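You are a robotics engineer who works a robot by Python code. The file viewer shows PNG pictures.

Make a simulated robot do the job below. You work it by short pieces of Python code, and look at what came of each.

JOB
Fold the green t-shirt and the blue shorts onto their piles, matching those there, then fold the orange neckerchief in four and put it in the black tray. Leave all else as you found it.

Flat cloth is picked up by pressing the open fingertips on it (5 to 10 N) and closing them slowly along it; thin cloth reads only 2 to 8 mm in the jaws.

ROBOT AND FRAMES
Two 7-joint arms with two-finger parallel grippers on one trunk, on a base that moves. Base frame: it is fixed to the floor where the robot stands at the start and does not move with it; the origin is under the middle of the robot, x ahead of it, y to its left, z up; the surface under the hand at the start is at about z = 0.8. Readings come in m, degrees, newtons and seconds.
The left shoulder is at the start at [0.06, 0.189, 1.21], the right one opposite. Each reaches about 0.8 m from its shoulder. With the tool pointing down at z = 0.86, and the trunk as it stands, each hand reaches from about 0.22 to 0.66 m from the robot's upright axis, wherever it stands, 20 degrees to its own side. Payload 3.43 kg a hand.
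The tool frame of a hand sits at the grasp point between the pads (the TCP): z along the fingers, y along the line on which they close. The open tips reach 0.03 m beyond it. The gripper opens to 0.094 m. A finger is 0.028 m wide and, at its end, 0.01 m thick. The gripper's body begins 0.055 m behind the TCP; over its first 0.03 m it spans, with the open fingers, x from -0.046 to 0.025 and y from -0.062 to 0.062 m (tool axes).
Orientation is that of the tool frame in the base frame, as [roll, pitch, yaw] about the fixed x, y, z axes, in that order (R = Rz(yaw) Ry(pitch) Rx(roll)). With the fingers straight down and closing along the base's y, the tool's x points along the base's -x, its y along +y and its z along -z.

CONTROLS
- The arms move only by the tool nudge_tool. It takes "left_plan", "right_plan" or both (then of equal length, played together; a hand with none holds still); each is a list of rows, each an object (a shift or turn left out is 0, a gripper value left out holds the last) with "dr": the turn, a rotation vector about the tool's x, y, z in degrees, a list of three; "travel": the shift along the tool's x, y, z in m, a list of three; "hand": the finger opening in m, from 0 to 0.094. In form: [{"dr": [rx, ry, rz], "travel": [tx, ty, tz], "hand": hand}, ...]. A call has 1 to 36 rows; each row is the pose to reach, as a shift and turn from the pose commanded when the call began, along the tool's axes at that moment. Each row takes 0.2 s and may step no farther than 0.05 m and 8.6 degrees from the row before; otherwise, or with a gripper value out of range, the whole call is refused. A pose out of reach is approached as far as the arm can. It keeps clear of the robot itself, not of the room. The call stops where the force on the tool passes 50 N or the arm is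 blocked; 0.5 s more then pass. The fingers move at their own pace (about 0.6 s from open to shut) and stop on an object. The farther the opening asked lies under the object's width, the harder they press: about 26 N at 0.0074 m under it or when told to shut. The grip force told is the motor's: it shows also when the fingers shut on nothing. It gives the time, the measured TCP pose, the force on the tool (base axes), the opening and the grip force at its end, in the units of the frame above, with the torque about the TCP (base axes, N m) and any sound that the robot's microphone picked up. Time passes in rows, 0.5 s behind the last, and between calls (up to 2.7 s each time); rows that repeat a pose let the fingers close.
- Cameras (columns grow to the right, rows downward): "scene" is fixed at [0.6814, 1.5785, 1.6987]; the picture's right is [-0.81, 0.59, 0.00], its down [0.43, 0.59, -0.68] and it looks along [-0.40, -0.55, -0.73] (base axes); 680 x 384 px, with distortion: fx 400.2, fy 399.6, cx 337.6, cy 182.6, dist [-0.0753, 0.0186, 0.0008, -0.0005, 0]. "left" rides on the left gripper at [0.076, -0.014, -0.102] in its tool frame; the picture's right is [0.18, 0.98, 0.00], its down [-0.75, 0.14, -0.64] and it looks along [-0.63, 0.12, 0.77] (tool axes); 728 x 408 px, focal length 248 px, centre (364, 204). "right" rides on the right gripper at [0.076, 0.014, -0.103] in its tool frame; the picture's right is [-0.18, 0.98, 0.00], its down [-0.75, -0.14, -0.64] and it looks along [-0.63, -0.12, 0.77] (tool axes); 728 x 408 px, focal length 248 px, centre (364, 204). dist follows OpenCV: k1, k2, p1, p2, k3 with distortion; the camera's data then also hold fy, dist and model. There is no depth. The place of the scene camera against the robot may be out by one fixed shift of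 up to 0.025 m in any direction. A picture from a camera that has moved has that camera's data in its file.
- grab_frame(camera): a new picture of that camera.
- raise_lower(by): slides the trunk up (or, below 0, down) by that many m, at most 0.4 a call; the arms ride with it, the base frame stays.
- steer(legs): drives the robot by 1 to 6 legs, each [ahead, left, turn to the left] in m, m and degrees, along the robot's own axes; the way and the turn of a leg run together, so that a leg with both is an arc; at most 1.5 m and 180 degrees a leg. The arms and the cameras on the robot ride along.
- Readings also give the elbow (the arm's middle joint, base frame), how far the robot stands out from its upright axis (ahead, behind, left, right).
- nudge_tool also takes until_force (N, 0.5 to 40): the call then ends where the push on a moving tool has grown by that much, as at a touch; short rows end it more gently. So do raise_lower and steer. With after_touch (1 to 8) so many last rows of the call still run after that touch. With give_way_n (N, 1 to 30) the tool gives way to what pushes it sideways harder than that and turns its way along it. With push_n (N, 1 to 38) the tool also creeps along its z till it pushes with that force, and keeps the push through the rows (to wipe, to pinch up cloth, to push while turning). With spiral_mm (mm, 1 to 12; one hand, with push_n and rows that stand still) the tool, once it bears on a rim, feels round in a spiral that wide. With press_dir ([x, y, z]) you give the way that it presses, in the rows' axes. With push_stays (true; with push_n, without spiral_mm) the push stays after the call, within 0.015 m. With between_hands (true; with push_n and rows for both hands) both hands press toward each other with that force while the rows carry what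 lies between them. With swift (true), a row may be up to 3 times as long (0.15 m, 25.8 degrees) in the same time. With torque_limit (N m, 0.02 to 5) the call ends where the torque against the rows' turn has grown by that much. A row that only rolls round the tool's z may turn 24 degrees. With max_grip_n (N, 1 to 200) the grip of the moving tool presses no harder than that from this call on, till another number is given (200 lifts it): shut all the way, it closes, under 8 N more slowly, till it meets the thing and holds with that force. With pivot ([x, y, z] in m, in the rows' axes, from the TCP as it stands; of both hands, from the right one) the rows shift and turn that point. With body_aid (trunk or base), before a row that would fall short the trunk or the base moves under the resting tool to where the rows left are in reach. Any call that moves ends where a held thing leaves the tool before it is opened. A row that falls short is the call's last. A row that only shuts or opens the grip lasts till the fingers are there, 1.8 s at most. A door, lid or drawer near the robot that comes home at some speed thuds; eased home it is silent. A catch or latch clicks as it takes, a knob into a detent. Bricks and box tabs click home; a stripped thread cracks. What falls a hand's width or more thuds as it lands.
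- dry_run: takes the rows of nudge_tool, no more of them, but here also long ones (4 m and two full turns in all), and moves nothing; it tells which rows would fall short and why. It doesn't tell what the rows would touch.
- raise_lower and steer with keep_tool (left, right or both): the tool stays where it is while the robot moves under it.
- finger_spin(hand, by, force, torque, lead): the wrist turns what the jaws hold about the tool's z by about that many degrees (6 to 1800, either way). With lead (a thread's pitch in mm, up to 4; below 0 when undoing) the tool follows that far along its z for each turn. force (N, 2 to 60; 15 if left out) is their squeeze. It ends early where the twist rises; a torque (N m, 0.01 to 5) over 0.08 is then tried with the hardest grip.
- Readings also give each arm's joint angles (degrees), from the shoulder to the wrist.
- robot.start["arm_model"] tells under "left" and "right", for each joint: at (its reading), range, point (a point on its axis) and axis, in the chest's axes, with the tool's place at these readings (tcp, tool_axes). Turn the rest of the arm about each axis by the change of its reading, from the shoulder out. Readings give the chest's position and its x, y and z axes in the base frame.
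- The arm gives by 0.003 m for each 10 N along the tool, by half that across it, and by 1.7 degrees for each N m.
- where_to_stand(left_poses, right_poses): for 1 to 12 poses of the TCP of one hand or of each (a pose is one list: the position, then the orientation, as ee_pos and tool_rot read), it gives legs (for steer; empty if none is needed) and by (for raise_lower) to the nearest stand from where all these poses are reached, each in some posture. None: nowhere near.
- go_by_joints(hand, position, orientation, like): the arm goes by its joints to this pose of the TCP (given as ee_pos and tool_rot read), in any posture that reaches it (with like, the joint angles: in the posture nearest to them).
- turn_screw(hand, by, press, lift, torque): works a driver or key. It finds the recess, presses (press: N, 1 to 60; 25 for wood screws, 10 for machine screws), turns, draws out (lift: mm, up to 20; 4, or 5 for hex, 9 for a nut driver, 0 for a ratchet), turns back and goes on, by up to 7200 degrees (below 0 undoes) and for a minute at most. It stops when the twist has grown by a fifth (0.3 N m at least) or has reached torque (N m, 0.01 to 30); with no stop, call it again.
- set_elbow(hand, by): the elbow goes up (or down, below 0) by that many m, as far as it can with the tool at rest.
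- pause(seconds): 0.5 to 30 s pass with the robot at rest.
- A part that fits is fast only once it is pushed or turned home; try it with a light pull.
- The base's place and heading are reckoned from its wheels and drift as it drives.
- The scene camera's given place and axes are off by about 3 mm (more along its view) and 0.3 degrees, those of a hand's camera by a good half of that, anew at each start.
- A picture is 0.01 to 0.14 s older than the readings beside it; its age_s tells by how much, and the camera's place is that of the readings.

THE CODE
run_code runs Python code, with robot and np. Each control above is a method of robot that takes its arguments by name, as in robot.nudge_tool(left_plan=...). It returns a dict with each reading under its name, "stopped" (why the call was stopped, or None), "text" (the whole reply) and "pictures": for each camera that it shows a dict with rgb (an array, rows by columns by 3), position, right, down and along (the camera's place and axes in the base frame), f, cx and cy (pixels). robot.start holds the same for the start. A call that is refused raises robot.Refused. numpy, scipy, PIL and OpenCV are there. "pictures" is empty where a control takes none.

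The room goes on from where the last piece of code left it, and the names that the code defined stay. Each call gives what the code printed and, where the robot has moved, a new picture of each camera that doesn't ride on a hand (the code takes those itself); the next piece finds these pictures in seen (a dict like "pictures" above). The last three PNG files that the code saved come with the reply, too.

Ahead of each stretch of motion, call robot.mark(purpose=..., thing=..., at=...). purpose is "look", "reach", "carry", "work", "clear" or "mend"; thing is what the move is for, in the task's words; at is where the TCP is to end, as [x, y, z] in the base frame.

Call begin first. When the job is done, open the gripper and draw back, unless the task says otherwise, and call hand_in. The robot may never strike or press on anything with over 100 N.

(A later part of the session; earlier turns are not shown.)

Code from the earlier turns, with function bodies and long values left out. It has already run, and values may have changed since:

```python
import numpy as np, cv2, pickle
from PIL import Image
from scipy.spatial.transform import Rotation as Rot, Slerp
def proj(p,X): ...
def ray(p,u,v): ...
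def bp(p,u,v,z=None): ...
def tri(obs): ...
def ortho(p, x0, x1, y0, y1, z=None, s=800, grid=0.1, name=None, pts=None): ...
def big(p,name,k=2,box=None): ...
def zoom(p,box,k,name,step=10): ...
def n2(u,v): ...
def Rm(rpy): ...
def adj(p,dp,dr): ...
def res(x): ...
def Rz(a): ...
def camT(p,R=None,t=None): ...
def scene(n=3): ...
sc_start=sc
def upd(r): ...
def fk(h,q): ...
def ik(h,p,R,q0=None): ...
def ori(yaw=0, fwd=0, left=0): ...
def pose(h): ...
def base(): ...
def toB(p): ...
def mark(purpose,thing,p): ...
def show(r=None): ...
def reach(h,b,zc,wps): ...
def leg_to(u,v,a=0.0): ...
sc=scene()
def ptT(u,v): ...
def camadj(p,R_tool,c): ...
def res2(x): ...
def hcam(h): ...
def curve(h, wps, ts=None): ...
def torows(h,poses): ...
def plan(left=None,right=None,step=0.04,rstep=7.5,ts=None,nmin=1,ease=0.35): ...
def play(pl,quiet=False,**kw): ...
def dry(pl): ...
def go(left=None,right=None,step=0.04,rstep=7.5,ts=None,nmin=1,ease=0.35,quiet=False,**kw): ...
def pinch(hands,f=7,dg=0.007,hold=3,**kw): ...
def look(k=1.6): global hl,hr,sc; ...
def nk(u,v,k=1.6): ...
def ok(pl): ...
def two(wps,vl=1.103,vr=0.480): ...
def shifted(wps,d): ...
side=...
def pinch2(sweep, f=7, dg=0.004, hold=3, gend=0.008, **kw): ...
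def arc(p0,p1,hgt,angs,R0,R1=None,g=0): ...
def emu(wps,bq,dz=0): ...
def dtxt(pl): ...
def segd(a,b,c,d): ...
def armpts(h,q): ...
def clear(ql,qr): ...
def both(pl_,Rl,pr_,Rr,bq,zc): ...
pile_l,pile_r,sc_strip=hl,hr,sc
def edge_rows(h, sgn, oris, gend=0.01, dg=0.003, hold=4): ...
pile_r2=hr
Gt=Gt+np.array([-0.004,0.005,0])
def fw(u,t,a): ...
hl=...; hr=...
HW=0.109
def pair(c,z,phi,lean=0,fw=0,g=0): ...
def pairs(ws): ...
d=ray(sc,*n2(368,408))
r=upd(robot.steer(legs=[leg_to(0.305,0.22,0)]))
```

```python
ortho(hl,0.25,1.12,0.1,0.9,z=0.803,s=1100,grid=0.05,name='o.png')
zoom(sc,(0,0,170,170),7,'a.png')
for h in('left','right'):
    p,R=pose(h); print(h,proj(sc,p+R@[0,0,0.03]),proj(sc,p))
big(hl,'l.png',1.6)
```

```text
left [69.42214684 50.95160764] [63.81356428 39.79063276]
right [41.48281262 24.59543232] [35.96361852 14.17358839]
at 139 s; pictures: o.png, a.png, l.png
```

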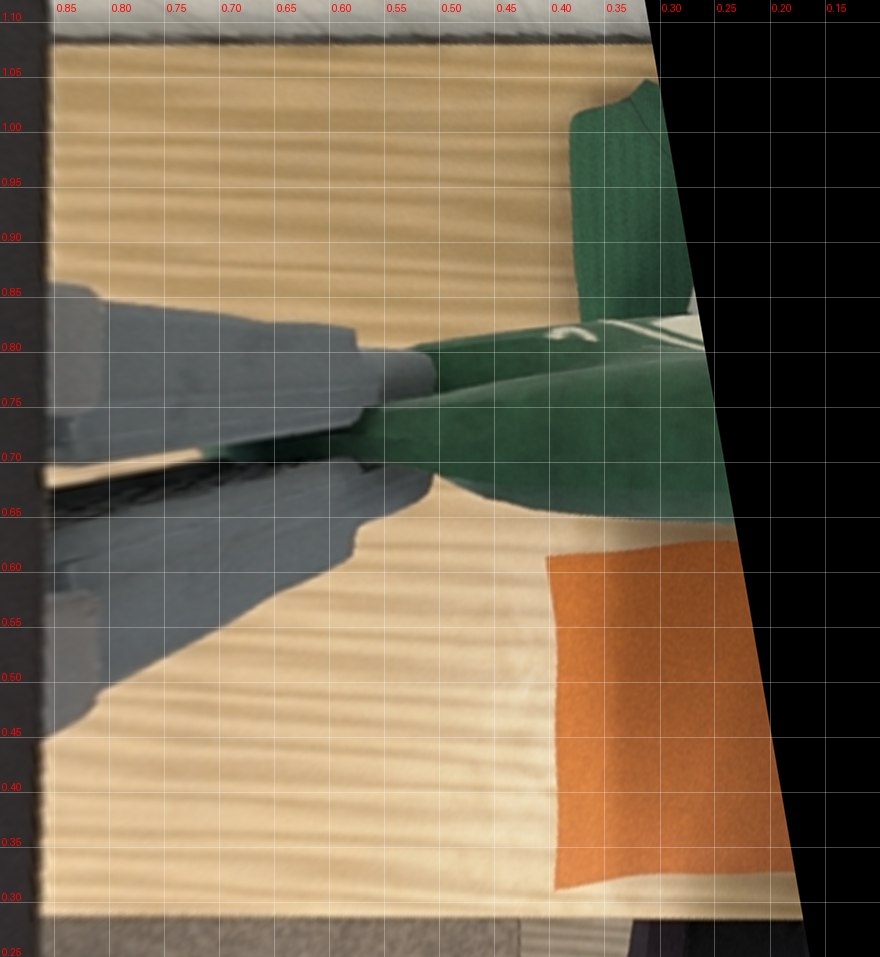

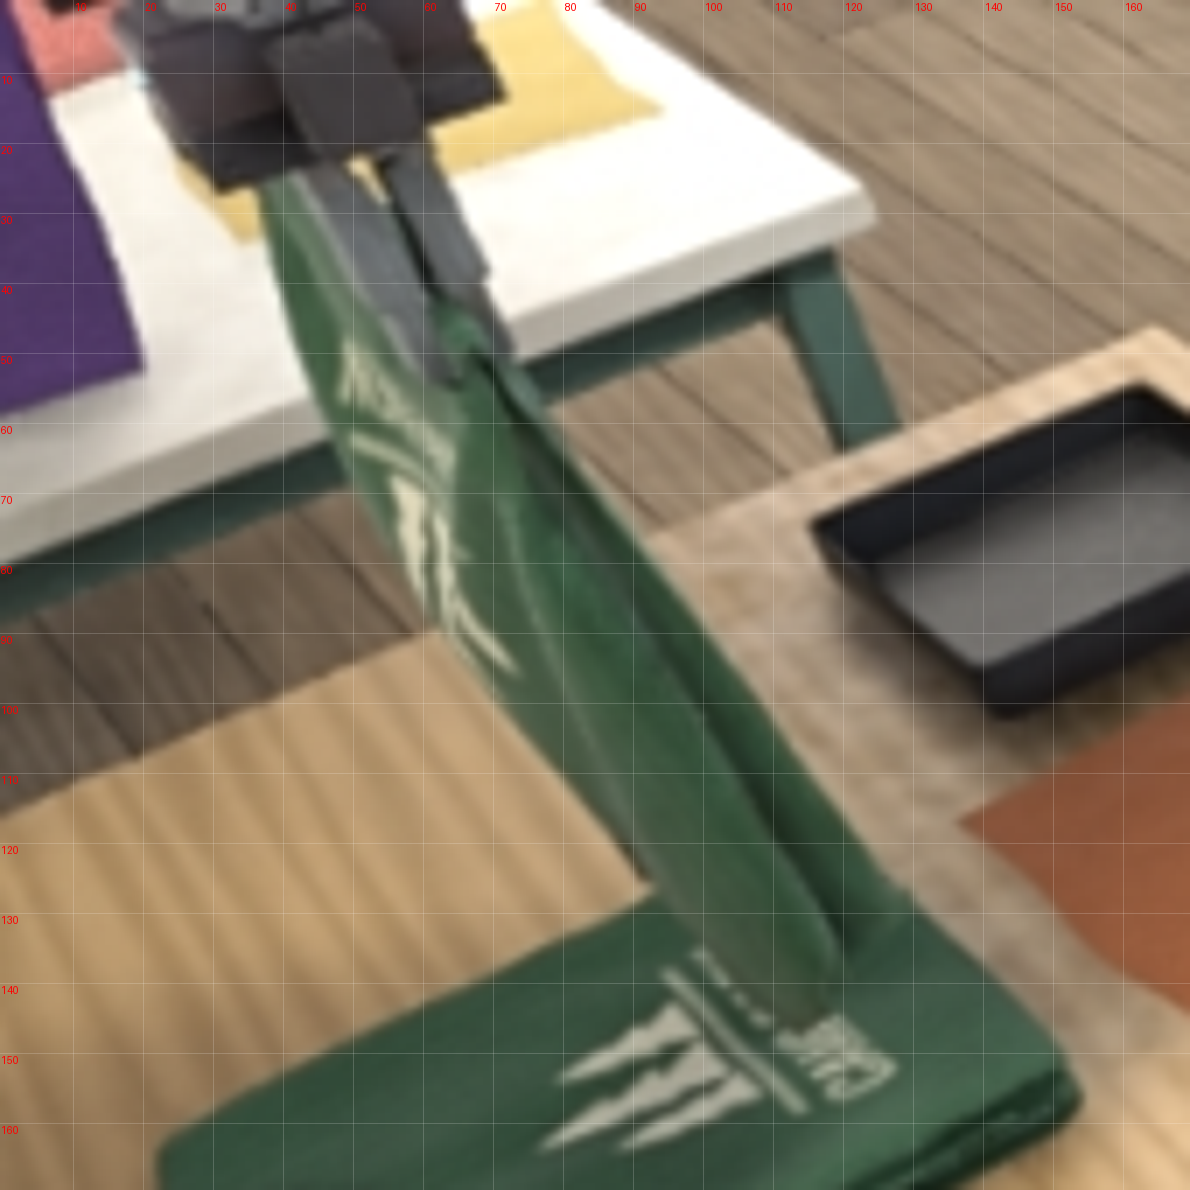

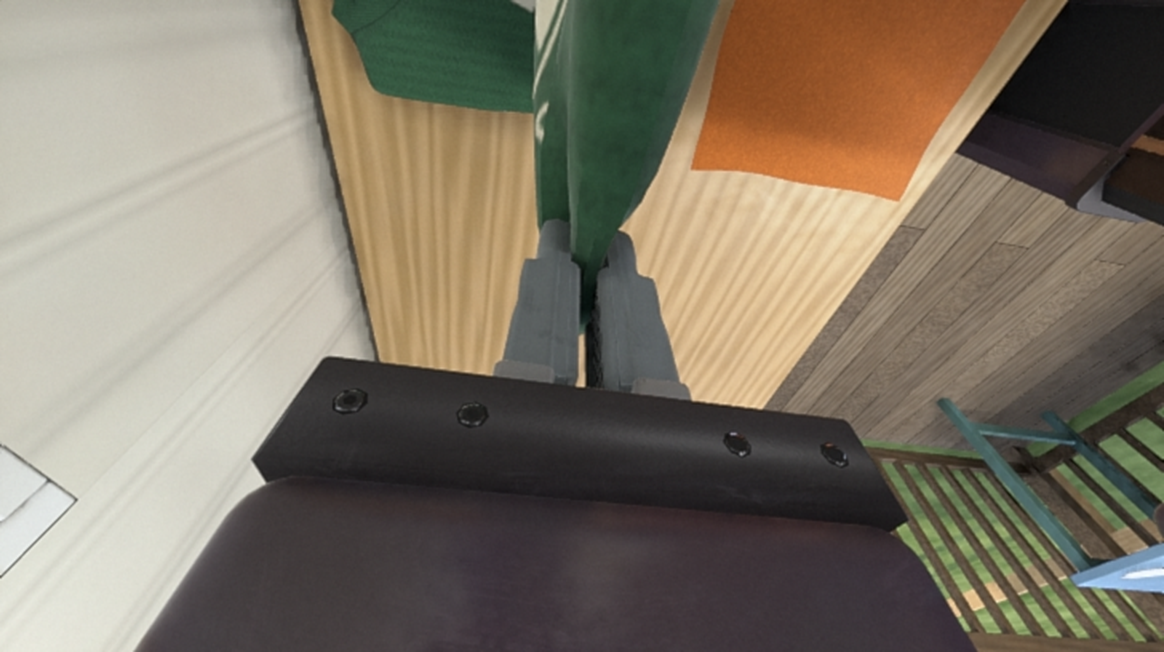

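```python
Rq=Rz(np.radians(-24.809+0.409)); old=camT(hr,Rq,np.array([0.281,0.775,0])-Rq@[0.297,0.222,0])
print(tri([(old,*nk(246,568)),(hl,*nk(76,499))]))
for c,uv in((old,(0,497)),(hl,(0,445)),(hr,(0,413)),(hr,(262,549))):
    d=ray(c,*nk(*uv)); print([np.round(c['position']+d*(u-c['position'][0])/d[0],3) for u in(1.12,1.25)])
big(hl,'l.png',6,(150,0,280,240))
```

```text
(array([1.05187427, 0.53765355, 1.22592611]), [array([ 0.4, -1. ]), array([-1.1,  1.1])])
[array([1.12 , 0.388, 1.21 ]), array([1.25 , 0.382, 1.175])]
[array([1.12 , 0.536, 1.196]), array([1.25 , 0.647, 1.139])]
[array([1.12 , 0.142, 1.207]), array([1.25 , 0.182, 1.158])]
[array([1.12 , 0.349, 1.202]), array([1.25 , 0.463, 1.151])]
at 139 s; pictures: l.png
```

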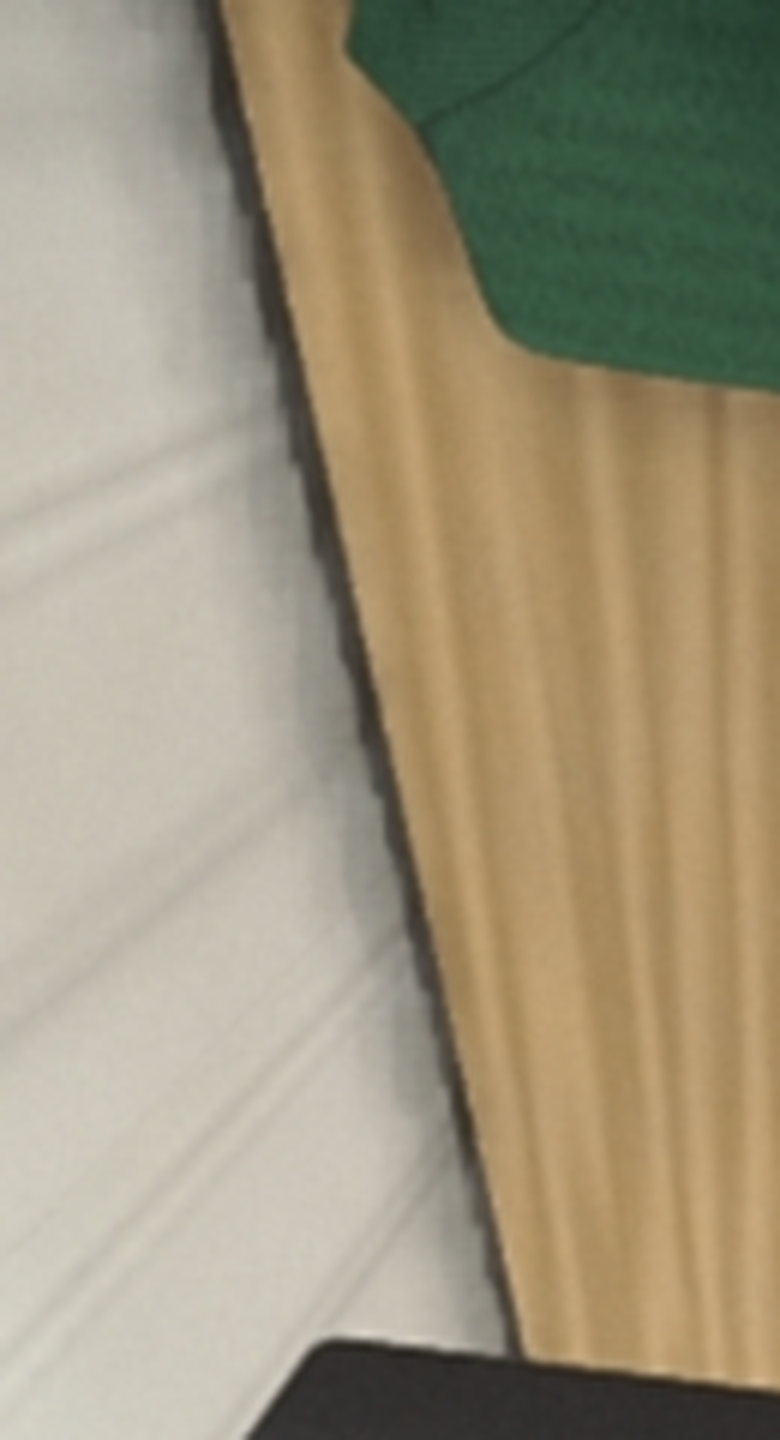

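```python
def fakecam(h,p,R):
    p0,R0=pose(h); c={'left':hl,'right':hr}[h]; Rr=R@R0.T
    return camT(c,Rr,np.array(p)-Rr@p0)
c27=fakecam('right',[0.3883,0.4799,1.3459],ori(90,11.7))
print(tri([(c27,*nk(64,319)),(hl,*nk(76,499))]))
print(tri([(c27,*nk(64,319)),(old,*nk(246,568))]))
print(tri([(c27,*nk(64,319)),(old,*nk(246,568)),(hl,*nk(76,499))]))
print(tri([(c27,*nk(37,301)),(hl,*nk(48,481))]))
big(hr,'r.png',7,(0,240,190,408));big(hl,'l.png',8,(0,260,100,380))
```

```text
(array([1.0916262, 0.5796802, 1.214769 ]), [array([ 4. , -2.6]), array([-7. ,  6.2])])
(array([1.54996951, 0.68869997, 1.08655832]), [array([-2.4,  0.3]), array([ 2. , -1.4])])
(array([1.07666382, 0.56145561, 1.22036995]), [array([-4.3, -8.3]), array([11.8,  3.7]), array([-7.8,  4.7])])
(array([1.08896575, 0.55009775, 1.21733017]), [array([ 4.5, -2.7]), array([-8.3,  6.8])])
at 139 s; pictures: r.png, l.png
```

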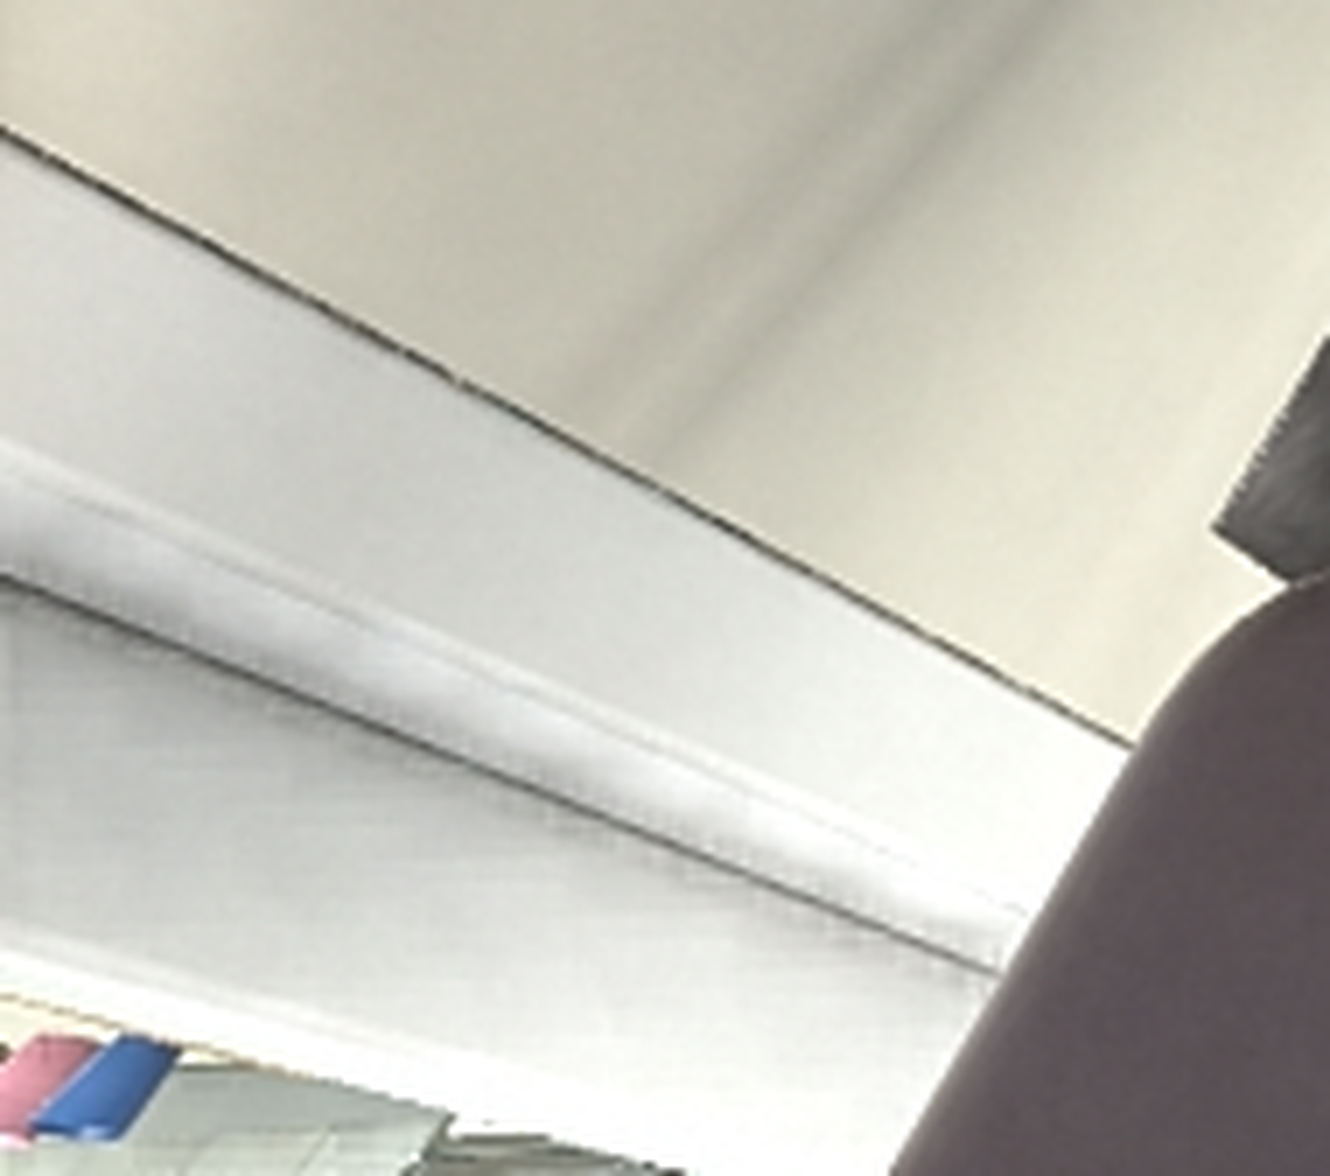

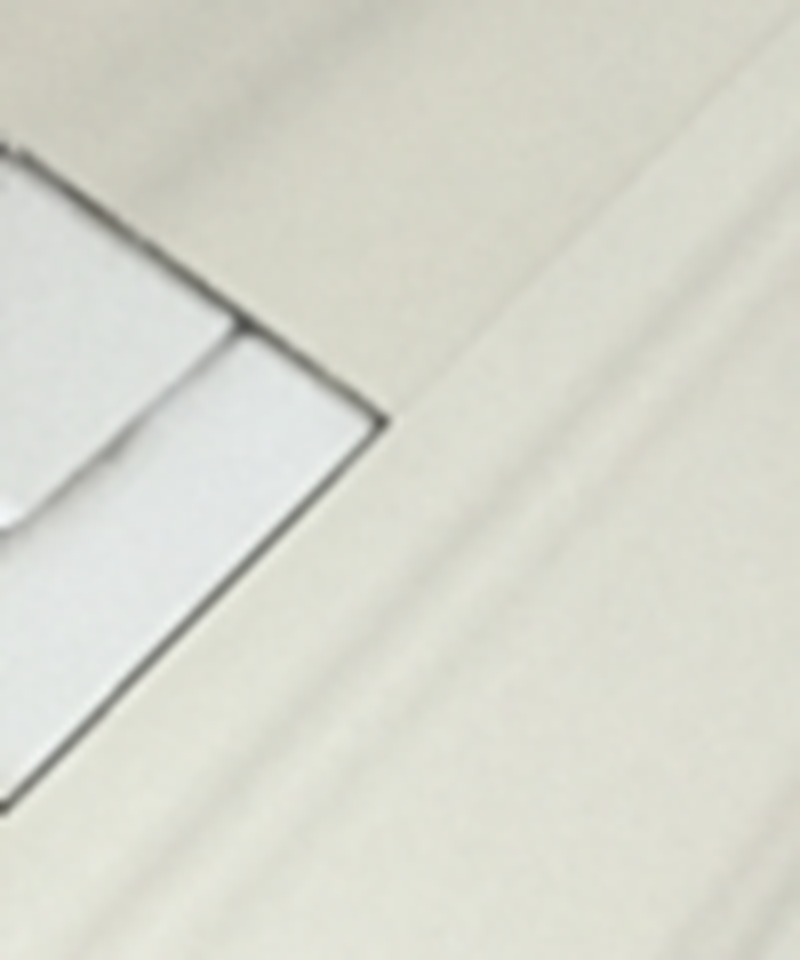

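```python
print(tri([(old,*nk(243,567)),(hl,*nk(48,481))]))
print(tri([(old,*nk(243,567)),(hl,*nk(48,481)),(c27,*nk(37,301))]))
print(old['position'],hl['position'],hr['position'])
# vertical board seams on the wall seen from the scene and left cameras
side([Image.fromarray(np.array(Image.fromarray(sc['rgb']).crop((0,160,140,384)).resize((700,1120),Image.BICUBIC)))],'a.png')
```

```text
(array([1.08166069, 0.54360921, 1.2158266 ]), [array([ 1.1, -2.5]), array([-3.1,  2.9])])
(array([1.08725734, 0.54793634, 1.21773558]), [array([1.4, 0.8]), array([-8.3,  6.3]), array([ 3.5, -3.6])])
[0.61995821 0.40928624 1.34502009] [0.78526112 0.25029976 1.34188017] [0.75676168 0.02897559 1.34502009]
at 139 s; pictures: a.png
```

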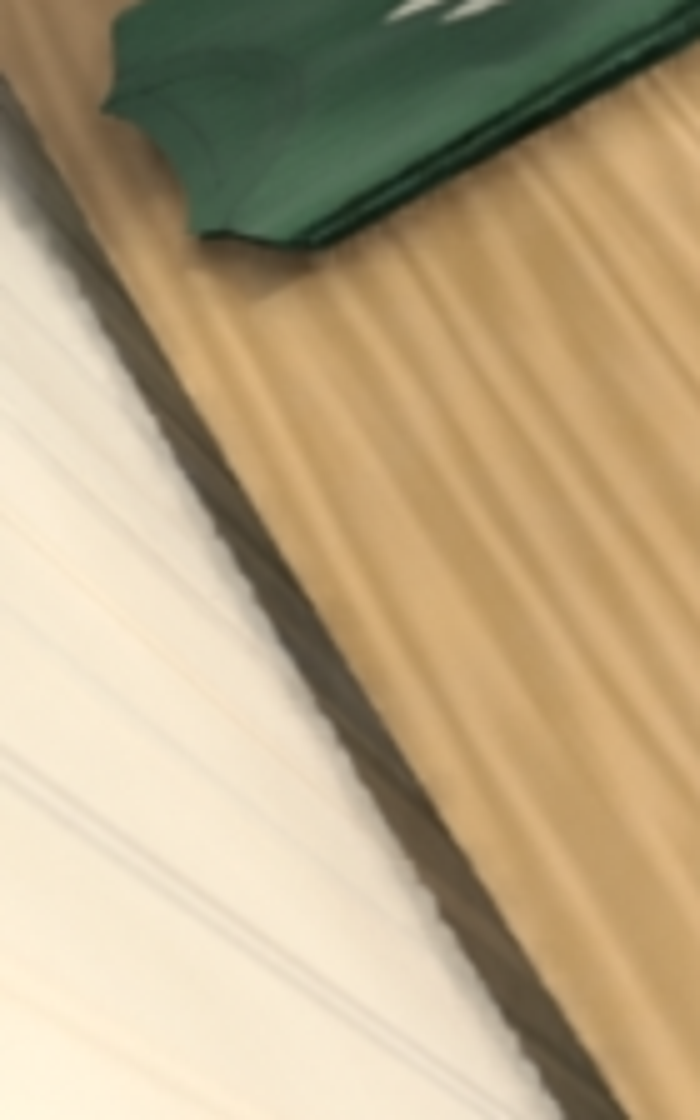

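```python
Gt=Gt+np.array([0.004,-0.002,0])
VC=0.216
def pp(ws): return dict(left=[([u,VC+HW,z],ori(90,t),g) for u,z,t,g in ws],right=[([u,VC-HW,z],ori(90,t),g) for u,z,t,g in ws])
mark('carry','green t-shirt',[1.04,VC+HW,1.17])
pl=plan(**pp([(0.90,1.225,18,0),(1.01,1.20,36,0),(1.04,1.172,42,0)]),step=0.022,ease=0.8)
if ok(pl):
    play(pl);look();zoom(sc,(0,40,170,240),6,'a.png');big(hl,'l.png',1.6);big(hr,'r.png',1.6)
```

```text
rows 24
t 144.8 base [ 0.301  0.22  -0.409] chest z 1.4114 stopped None
left [1.0393 0.3257 1.1722] z [ 0.67 -0.   -0.74] y [-0.74 -0.   -0.67] F [-0.7 -0.2 -0.6] gap 0.0097 18.9 q [-8.6, 63.1, 23.0, 40.4, -26.6, 13.2, 122.7]
right [1.0401 0.1075 1.1718] z [ 0.67 -0.   -0.74] y [-0.74 -0.   -0.67] F [ 0.5  0.1 -0.6] gap 0.0077 23.2 q [-8.4, 64.6, 19.6, 42.7, -26.2, 12.4, -58.5]
  > left joints allow a turn about the tool's z of: [300.0, -60.0]
  > right joints allow a turn about the tool's z of: [240.0, -120.0]
at 145 s; pictures: scene, a.png, l.png, r.png
```

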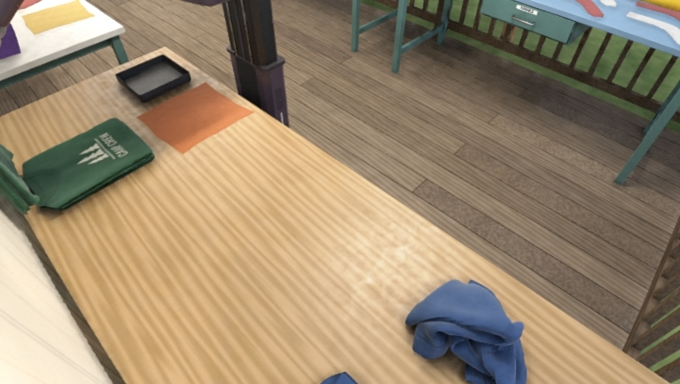

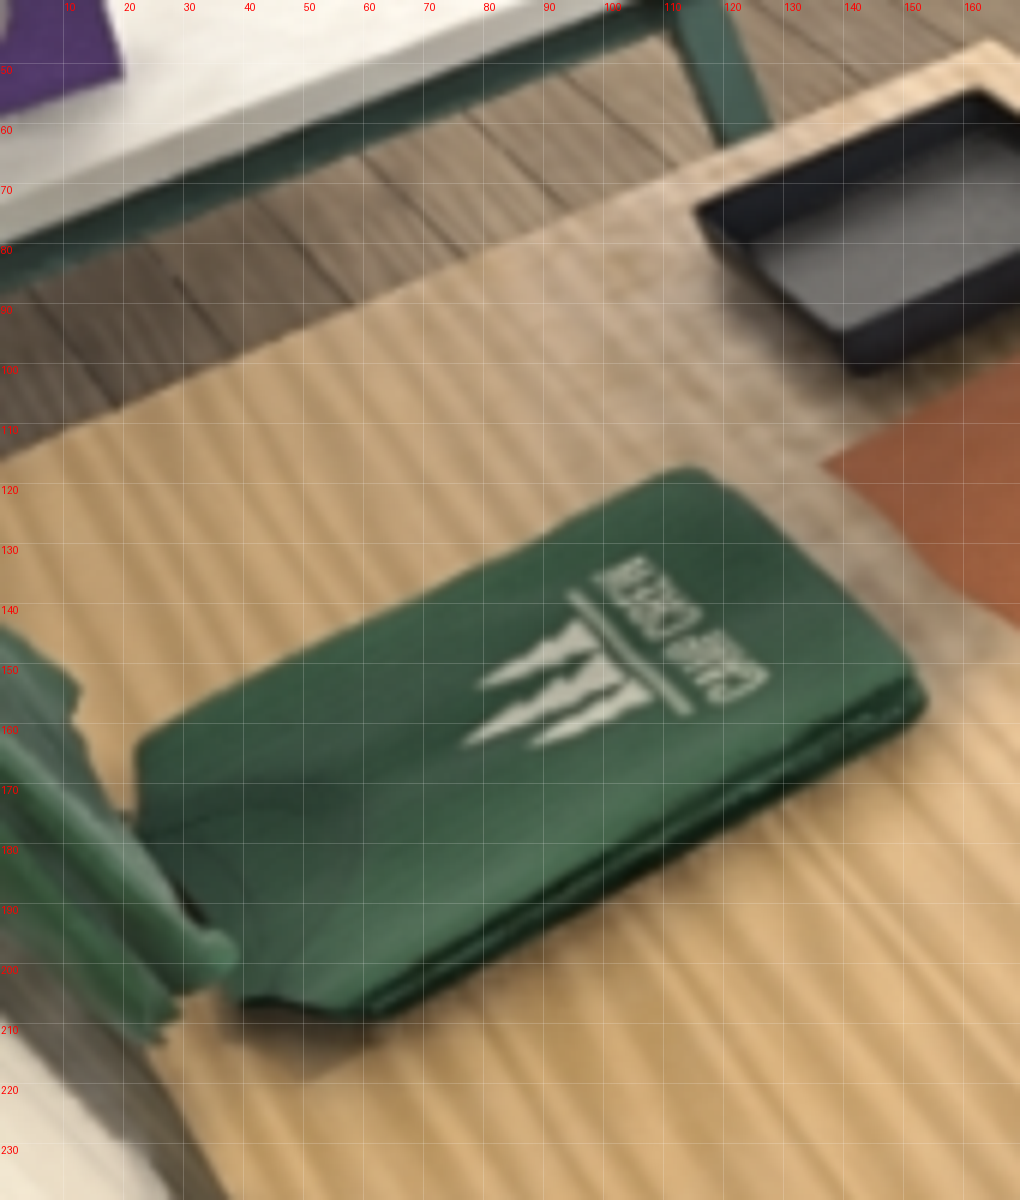

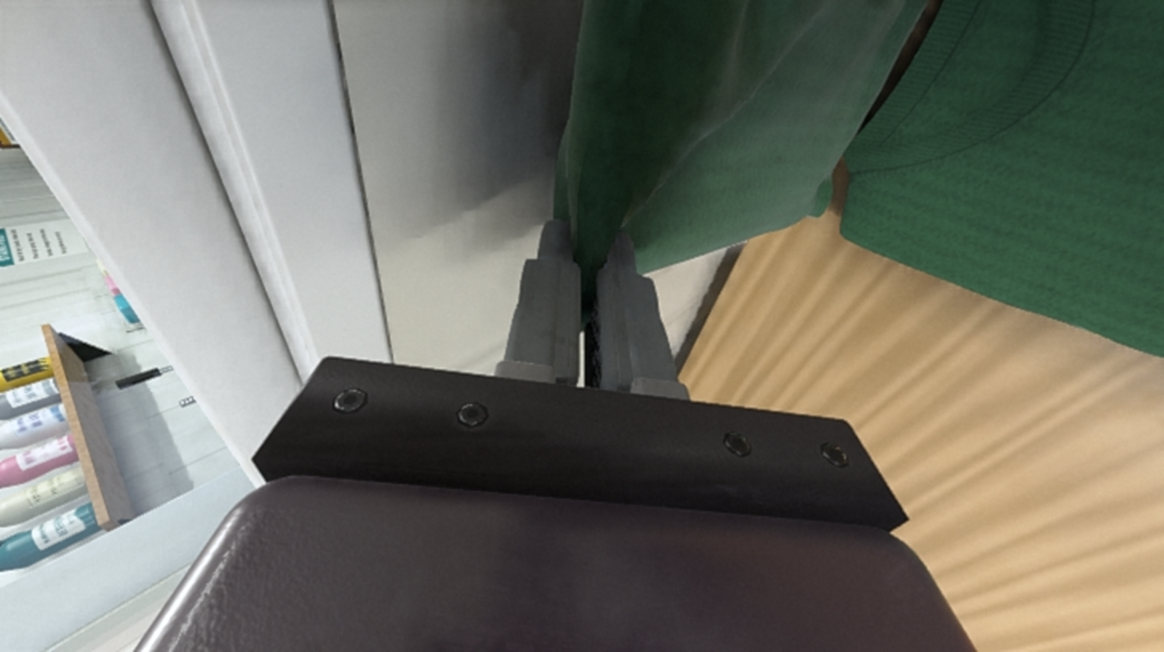

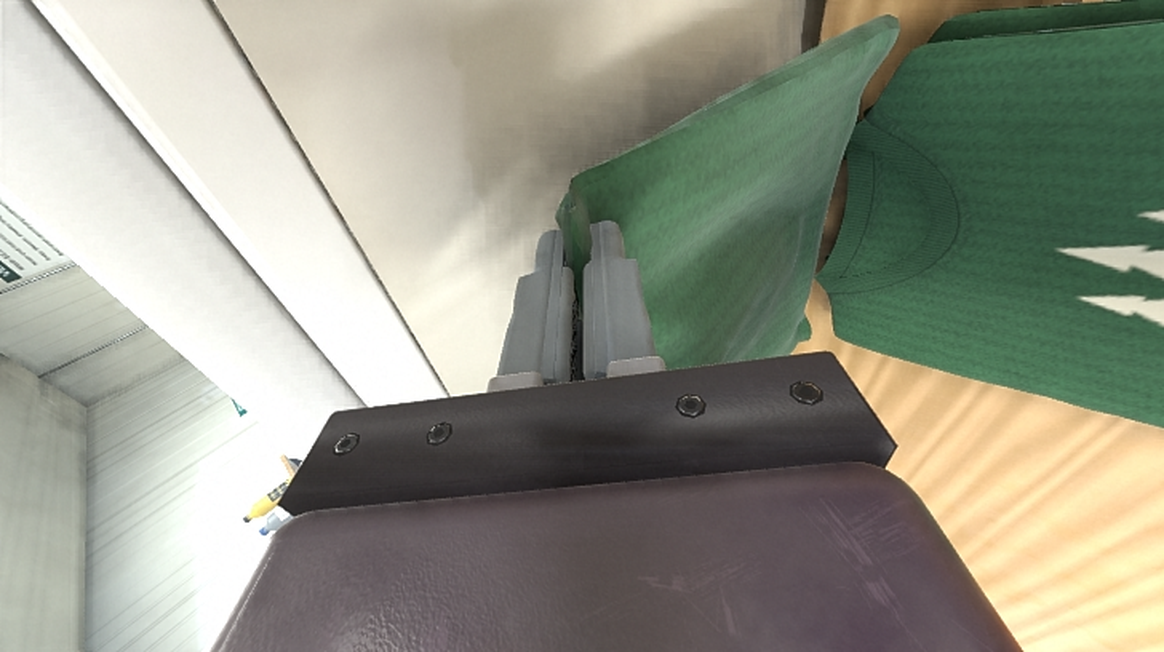

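```python
print(tri([(sc,38,199),(hl,*nk(820,210))]))
print(tri([(sc,38,199),(hr,*nk(808,333))]))
print(tri([(sc,12.5,154),(hr,*nk(895,20))]))
for uv in[(26,213),(29,208)]:
    d=ray(sc,*uv); print([np.round(sc['position']+d*(v-sc['position'][1])/d[1],3) for v in(0.30,0.35)])
```

```text
(array([1.02849139, 0.34662307, 0.87520107]), [array([ 0.4, -0.2]), array([-0.7, -0.3])])
(array([1.03509899, 0.34405783, 0.87455642]), [array([-2.2,  0.8]), array([3.6, 0.9])])
(array([1.02884736, 0.07494719, 0.8687293 ]), [array([-2.1,  0.6]), array([ 6.7, -0.5])])
[array([1.079, 0.3  , 0.817]), array([1.074, 0.35 , 0.856])]
[array([1.065, 0.3  , 0.828]), array([1.06 , 0.35 , 0.866])]
at 145 s; pictures: none, as the robot has not moved
```

```python
mark('carry','green t-shirt',[0.725,VC+HW,0.872])
pl=plan(**pp([(1.024,1.138,42,0),(0.975,1.095,42,0),(0.885,1.015,44,0),(0.795,0.935,48,0),(0.745,0.893,52,0)]),step=0.02,ease=0.5)
if ok(pl):
    play(pl);look();zoom(sc,(0,60,200,240),6,'a.png');big(hl,'l.png',1.6);big(hr,'r.png',1.6)
```

```text
DRY 31 left hand would fall short: row 14, 15, 16, 17, 18, 19, 20, 21, 22, 23, 24, 25, 26, 27, 28, 29, 30, 31 (row 14: joint 4, 7 at its end (1 is at the shoulder); short by 0.009 m and 1.0 degrees; another posture of the arm reaches the last pose; with body_aid the robot looks for a place from which the rows are in reach)
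at 145 s; pictures: scene
```

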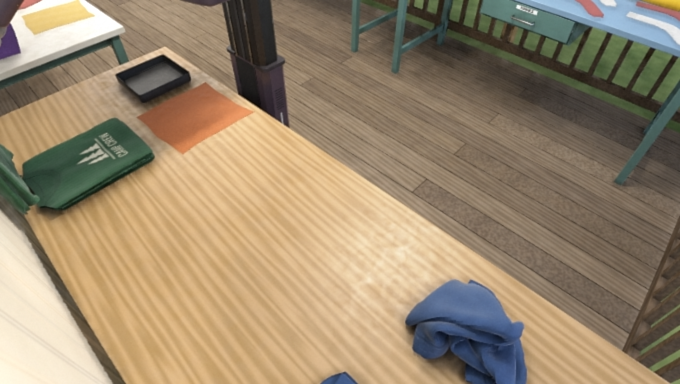

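```python
def inplane(h,p,R,w=1.0):
    b=base(); sh=np.array([b[0],b[1]])+Rz(np.radians(b[2]))[:2,:2]@[0.059,0.1888 if h=='left' else -0.1888]
    d=np.array(p[:2])-sh; n=np.array([-d[1],d[0],0]);n/=np.linalg.norm(n)
    a=np.arctan(-(R[:,2]@n)/(R[:,0]@n))   # turn about tool y
    return R@Rot.from_rotvec([0,a*w,0]).as_matrix()
def pp2(ws):
    o=pp([w[:4] for w in ws])
    return {h:[(p,inplane(h,p,R,w[4]),g) for (p,R,g),w in zip(o[h],ws)] for h in o}
pl=plan(**pp2([(1.024,1.138,42,0,0.8),(0.975,1.095,42,0,1),(0.885,1.015,44,0,0.9),(0.795,0.935,48,0,0.4),(0.745,0.893,52,0,0)]),step=0.02,ease=0.5)
if ok(pl):
    play(pl);look();zoom(sc,(0,60,200,240),6,'a.png');big(hl,'l.png',1.6);big(hr,'r.png',1.6)
```

```text
DRY 31 left hand would fall short: row 14, 15, 16, 17, 18, 19, 20, 21, 22, 23, 24, 25, 26, 27, 28, 29, 30, 31 (row 14: joint 4 at its end (1 is at the shoulder); short by 0.009 m and 0.0 degrees; another posture of the arm reaches the last pose; with body_aid the robot looks for a place from which the rows are in reach)
at 145 s; pictures: scene
```

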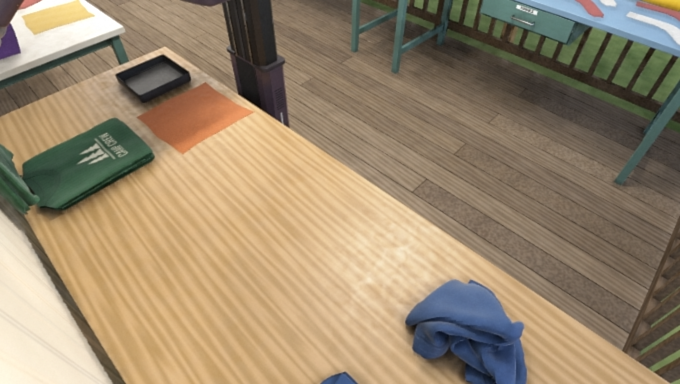

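```python
P5=[(1.024,1.138),(0.975,1.095),(0.885,1.015),(0.795,0.935),(0.745,0.893)]
res_={}
for name,T,W in[('a',[42,42,44,48,52],[1,1,1,1,1]),('b',[42,42,44,48,52],[1.3,1.3,1,0.5,0]),('c',[44,52,55,55,55],[1,1,0.8,0.3,0]),('d',[38,30,20,15,15],[1,1,1,1,1]),('e',[40,36,34,38,45],[1,1,1,0.7,0.3]),('f',[46,56,60,58,55],[1,1,0.5,0,0])]:
    pl=plan(**pp2([(u,z,t,0,w) for (u,z),t,w in zip(P5,T,W)]),step=0.02,ease=0.5); res_[name]=pl
    print(name,dtxt(pl)[:400])
```

```text
a 31 rows: every row is in reach
b 31 rows: left hand would fall short: row 14, 16, 17, 18, 19, 20, 21, 22, 23, 24, 25, 26, 27, 28, 29, 30, 31 (row 14: joint 4 at its end (1 is at the shoulder) short by 0.009 m and 0.0 degrees; | right hand would fall short: row 14, 15, 16, 17, 18, 19, 20, 21, 22, 23, 24, 25, 26, 27, 28, 29, 30, 31 (row 14: joint 4 at its end (1 is at the shoulder) short by 0.009 m and 0.0 degrees;
c 31 rows: every row is in reach
d 31 rows: every row is in reach
e 31 rows: every row is in reach
f 31 rows: every row is in reach
at 145 s; pictures: scene
```

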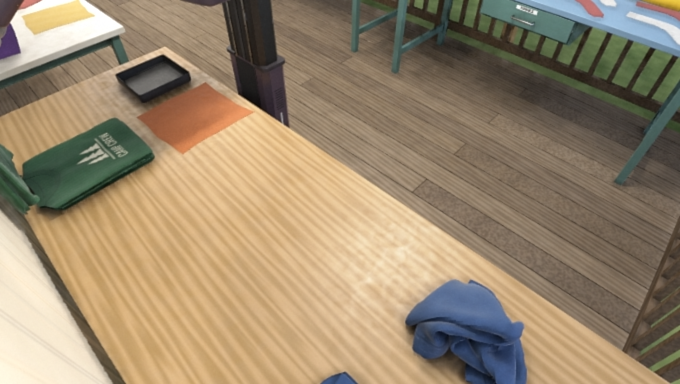

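```python
play(res_['c']);look();zoom(sc,(0,60,200,240),6,'a.png');big(hl,'l.png',1.6);big(hr,'r.png',1.6)
```

```text
rows 31
t 152.6 base [ 0.301  0.22  -0.409] chest z 1.4149 stopped None
left [0.7466 0.3254 0.8923] z [ 0.82 -0.   -0.57] y [-0.57  0.   -0.82] F [-0.4 -0.7  0. ] gap 0.0097 18.2 q [-21.2, 81.1, 78.3, 17.6, 22.3, -52.4, 88.4]
right [0.7446 0.1077 0.8928] z [ 0.82  0.   -0.57] y [-0.58  0.   -0.82] F [ 1.1  0.3 -0.2] gap 0.0077 23.7 q [-19.8, 80.6, 79.4, 17.3, 19.9, -52.5, -90.8]
  > left joints allow a turn about the tool's z of: [260.0, -20.0]
  > right joints allow a turn about the tool's z of: [30.0, -80.0]
at 153 s; pictures: scene, a.png, l.png, r.png
```

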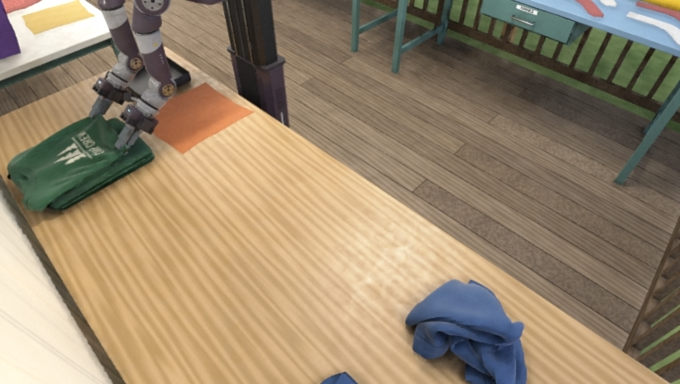

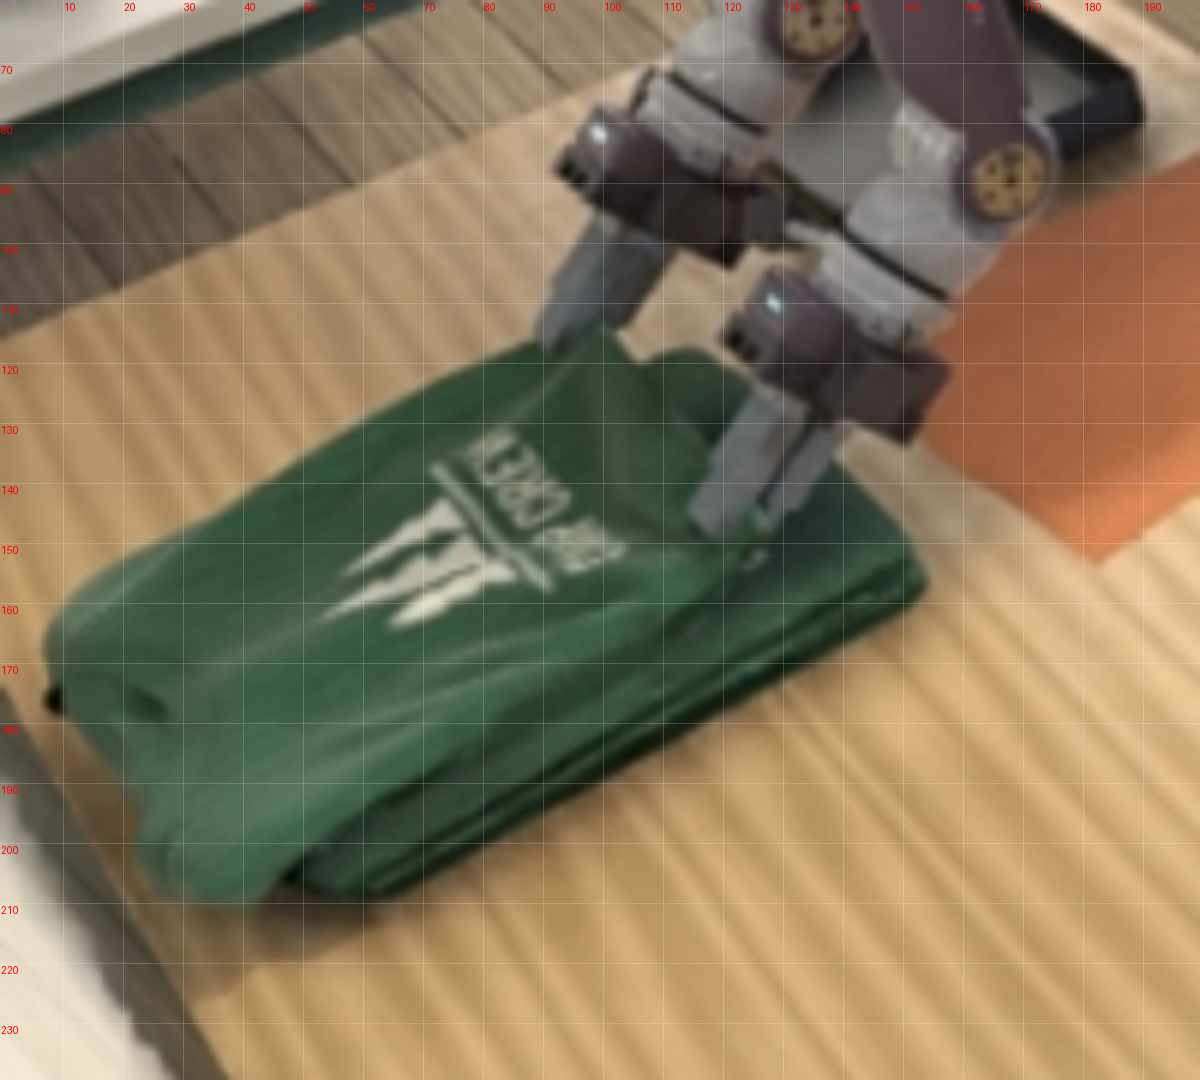

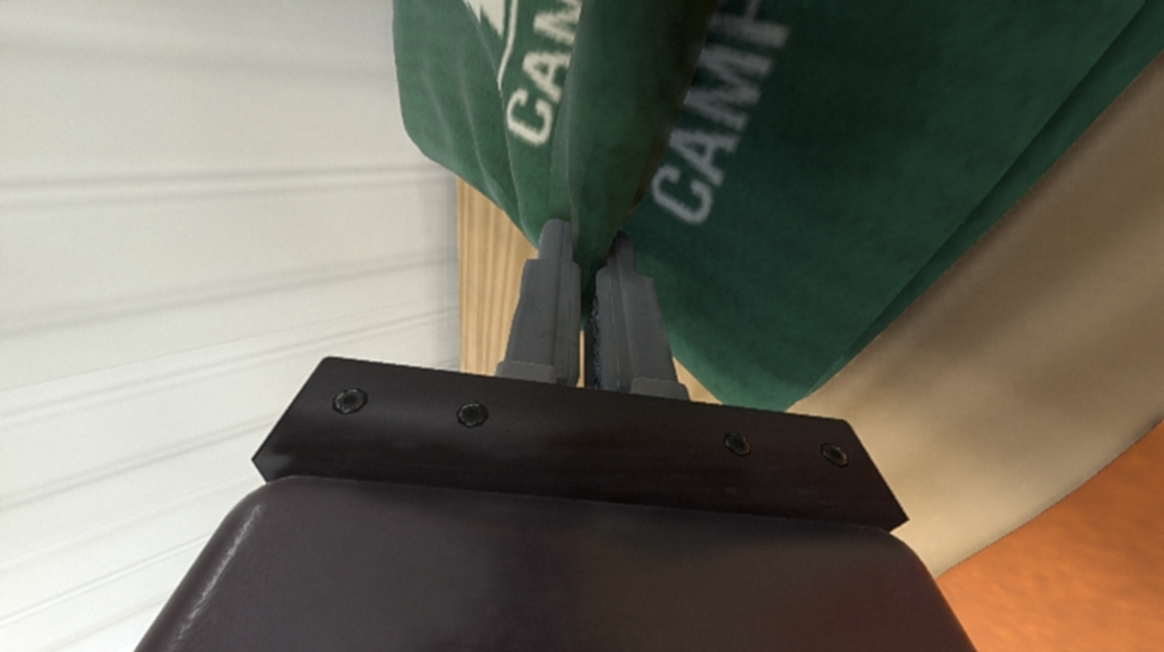

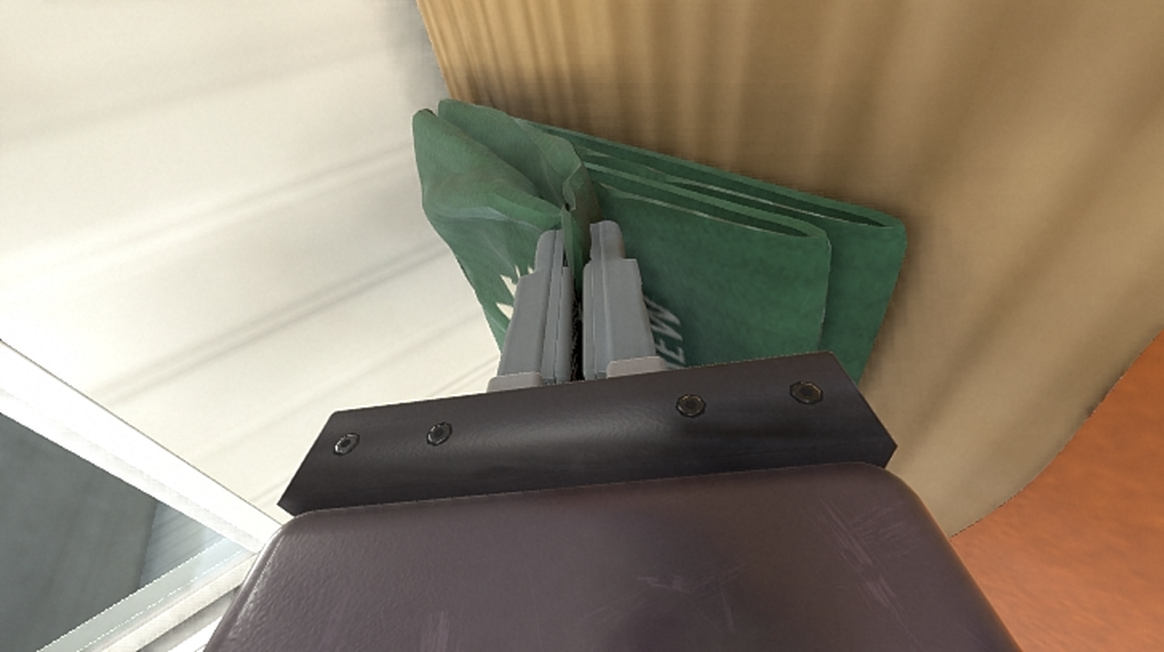

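```python
pl=plan(**pp2([(0.728,0.880,55,0,0),(0.712,0.872,55,0,0)]),step=0.008,ease=0.5)
if ok(pl):
    play(pl);look();zoom(sc,(0,60,200,240),6,'a.png');side([big(hl,'l.png',1.3),big(hr,'r.png',1.3)],'qq.png')
    ortho(sc,0.62,1.12,0.03,0.45,z=0.85,s=1600,grid=0.05,name='o.png');Image.open('a.png').save('a2.png');Image.open('qq.png').save('q2.png')
```

```text
rows 8
t 154.8 base [ 0.301  0.22  -0.409] chest z 1.4078 stopped None
left [0.712  0.3251 0.8722] z [ 0.82  0.   -0.57] y [-0.57 -0.01 -0.82] F [ 0.6 -0.5  1.7] gap 0.0097 18.6 q [-25.2, 84.7, 75.7, 22.9, 24.8, -58.4, 91.9]
right [0.7117 0.1069 0.8725] z [ 0.82 -0.   -0.57] y [-0.57  0.   -0.82] F [1.7 0.8 1. ] gap 0.0077 23.1 q [-23.0, 84.5, 78.2, 19.8, 22.1, -57.7, -88.8]
  > left joints allow a turn about the tool's z of: [270.0, -10.0]
  > right joints allow a turn about the tool's z of: [20.0, -80.0]
at 155 s; pictures: scene, o.png, a2.png, q2.png
```

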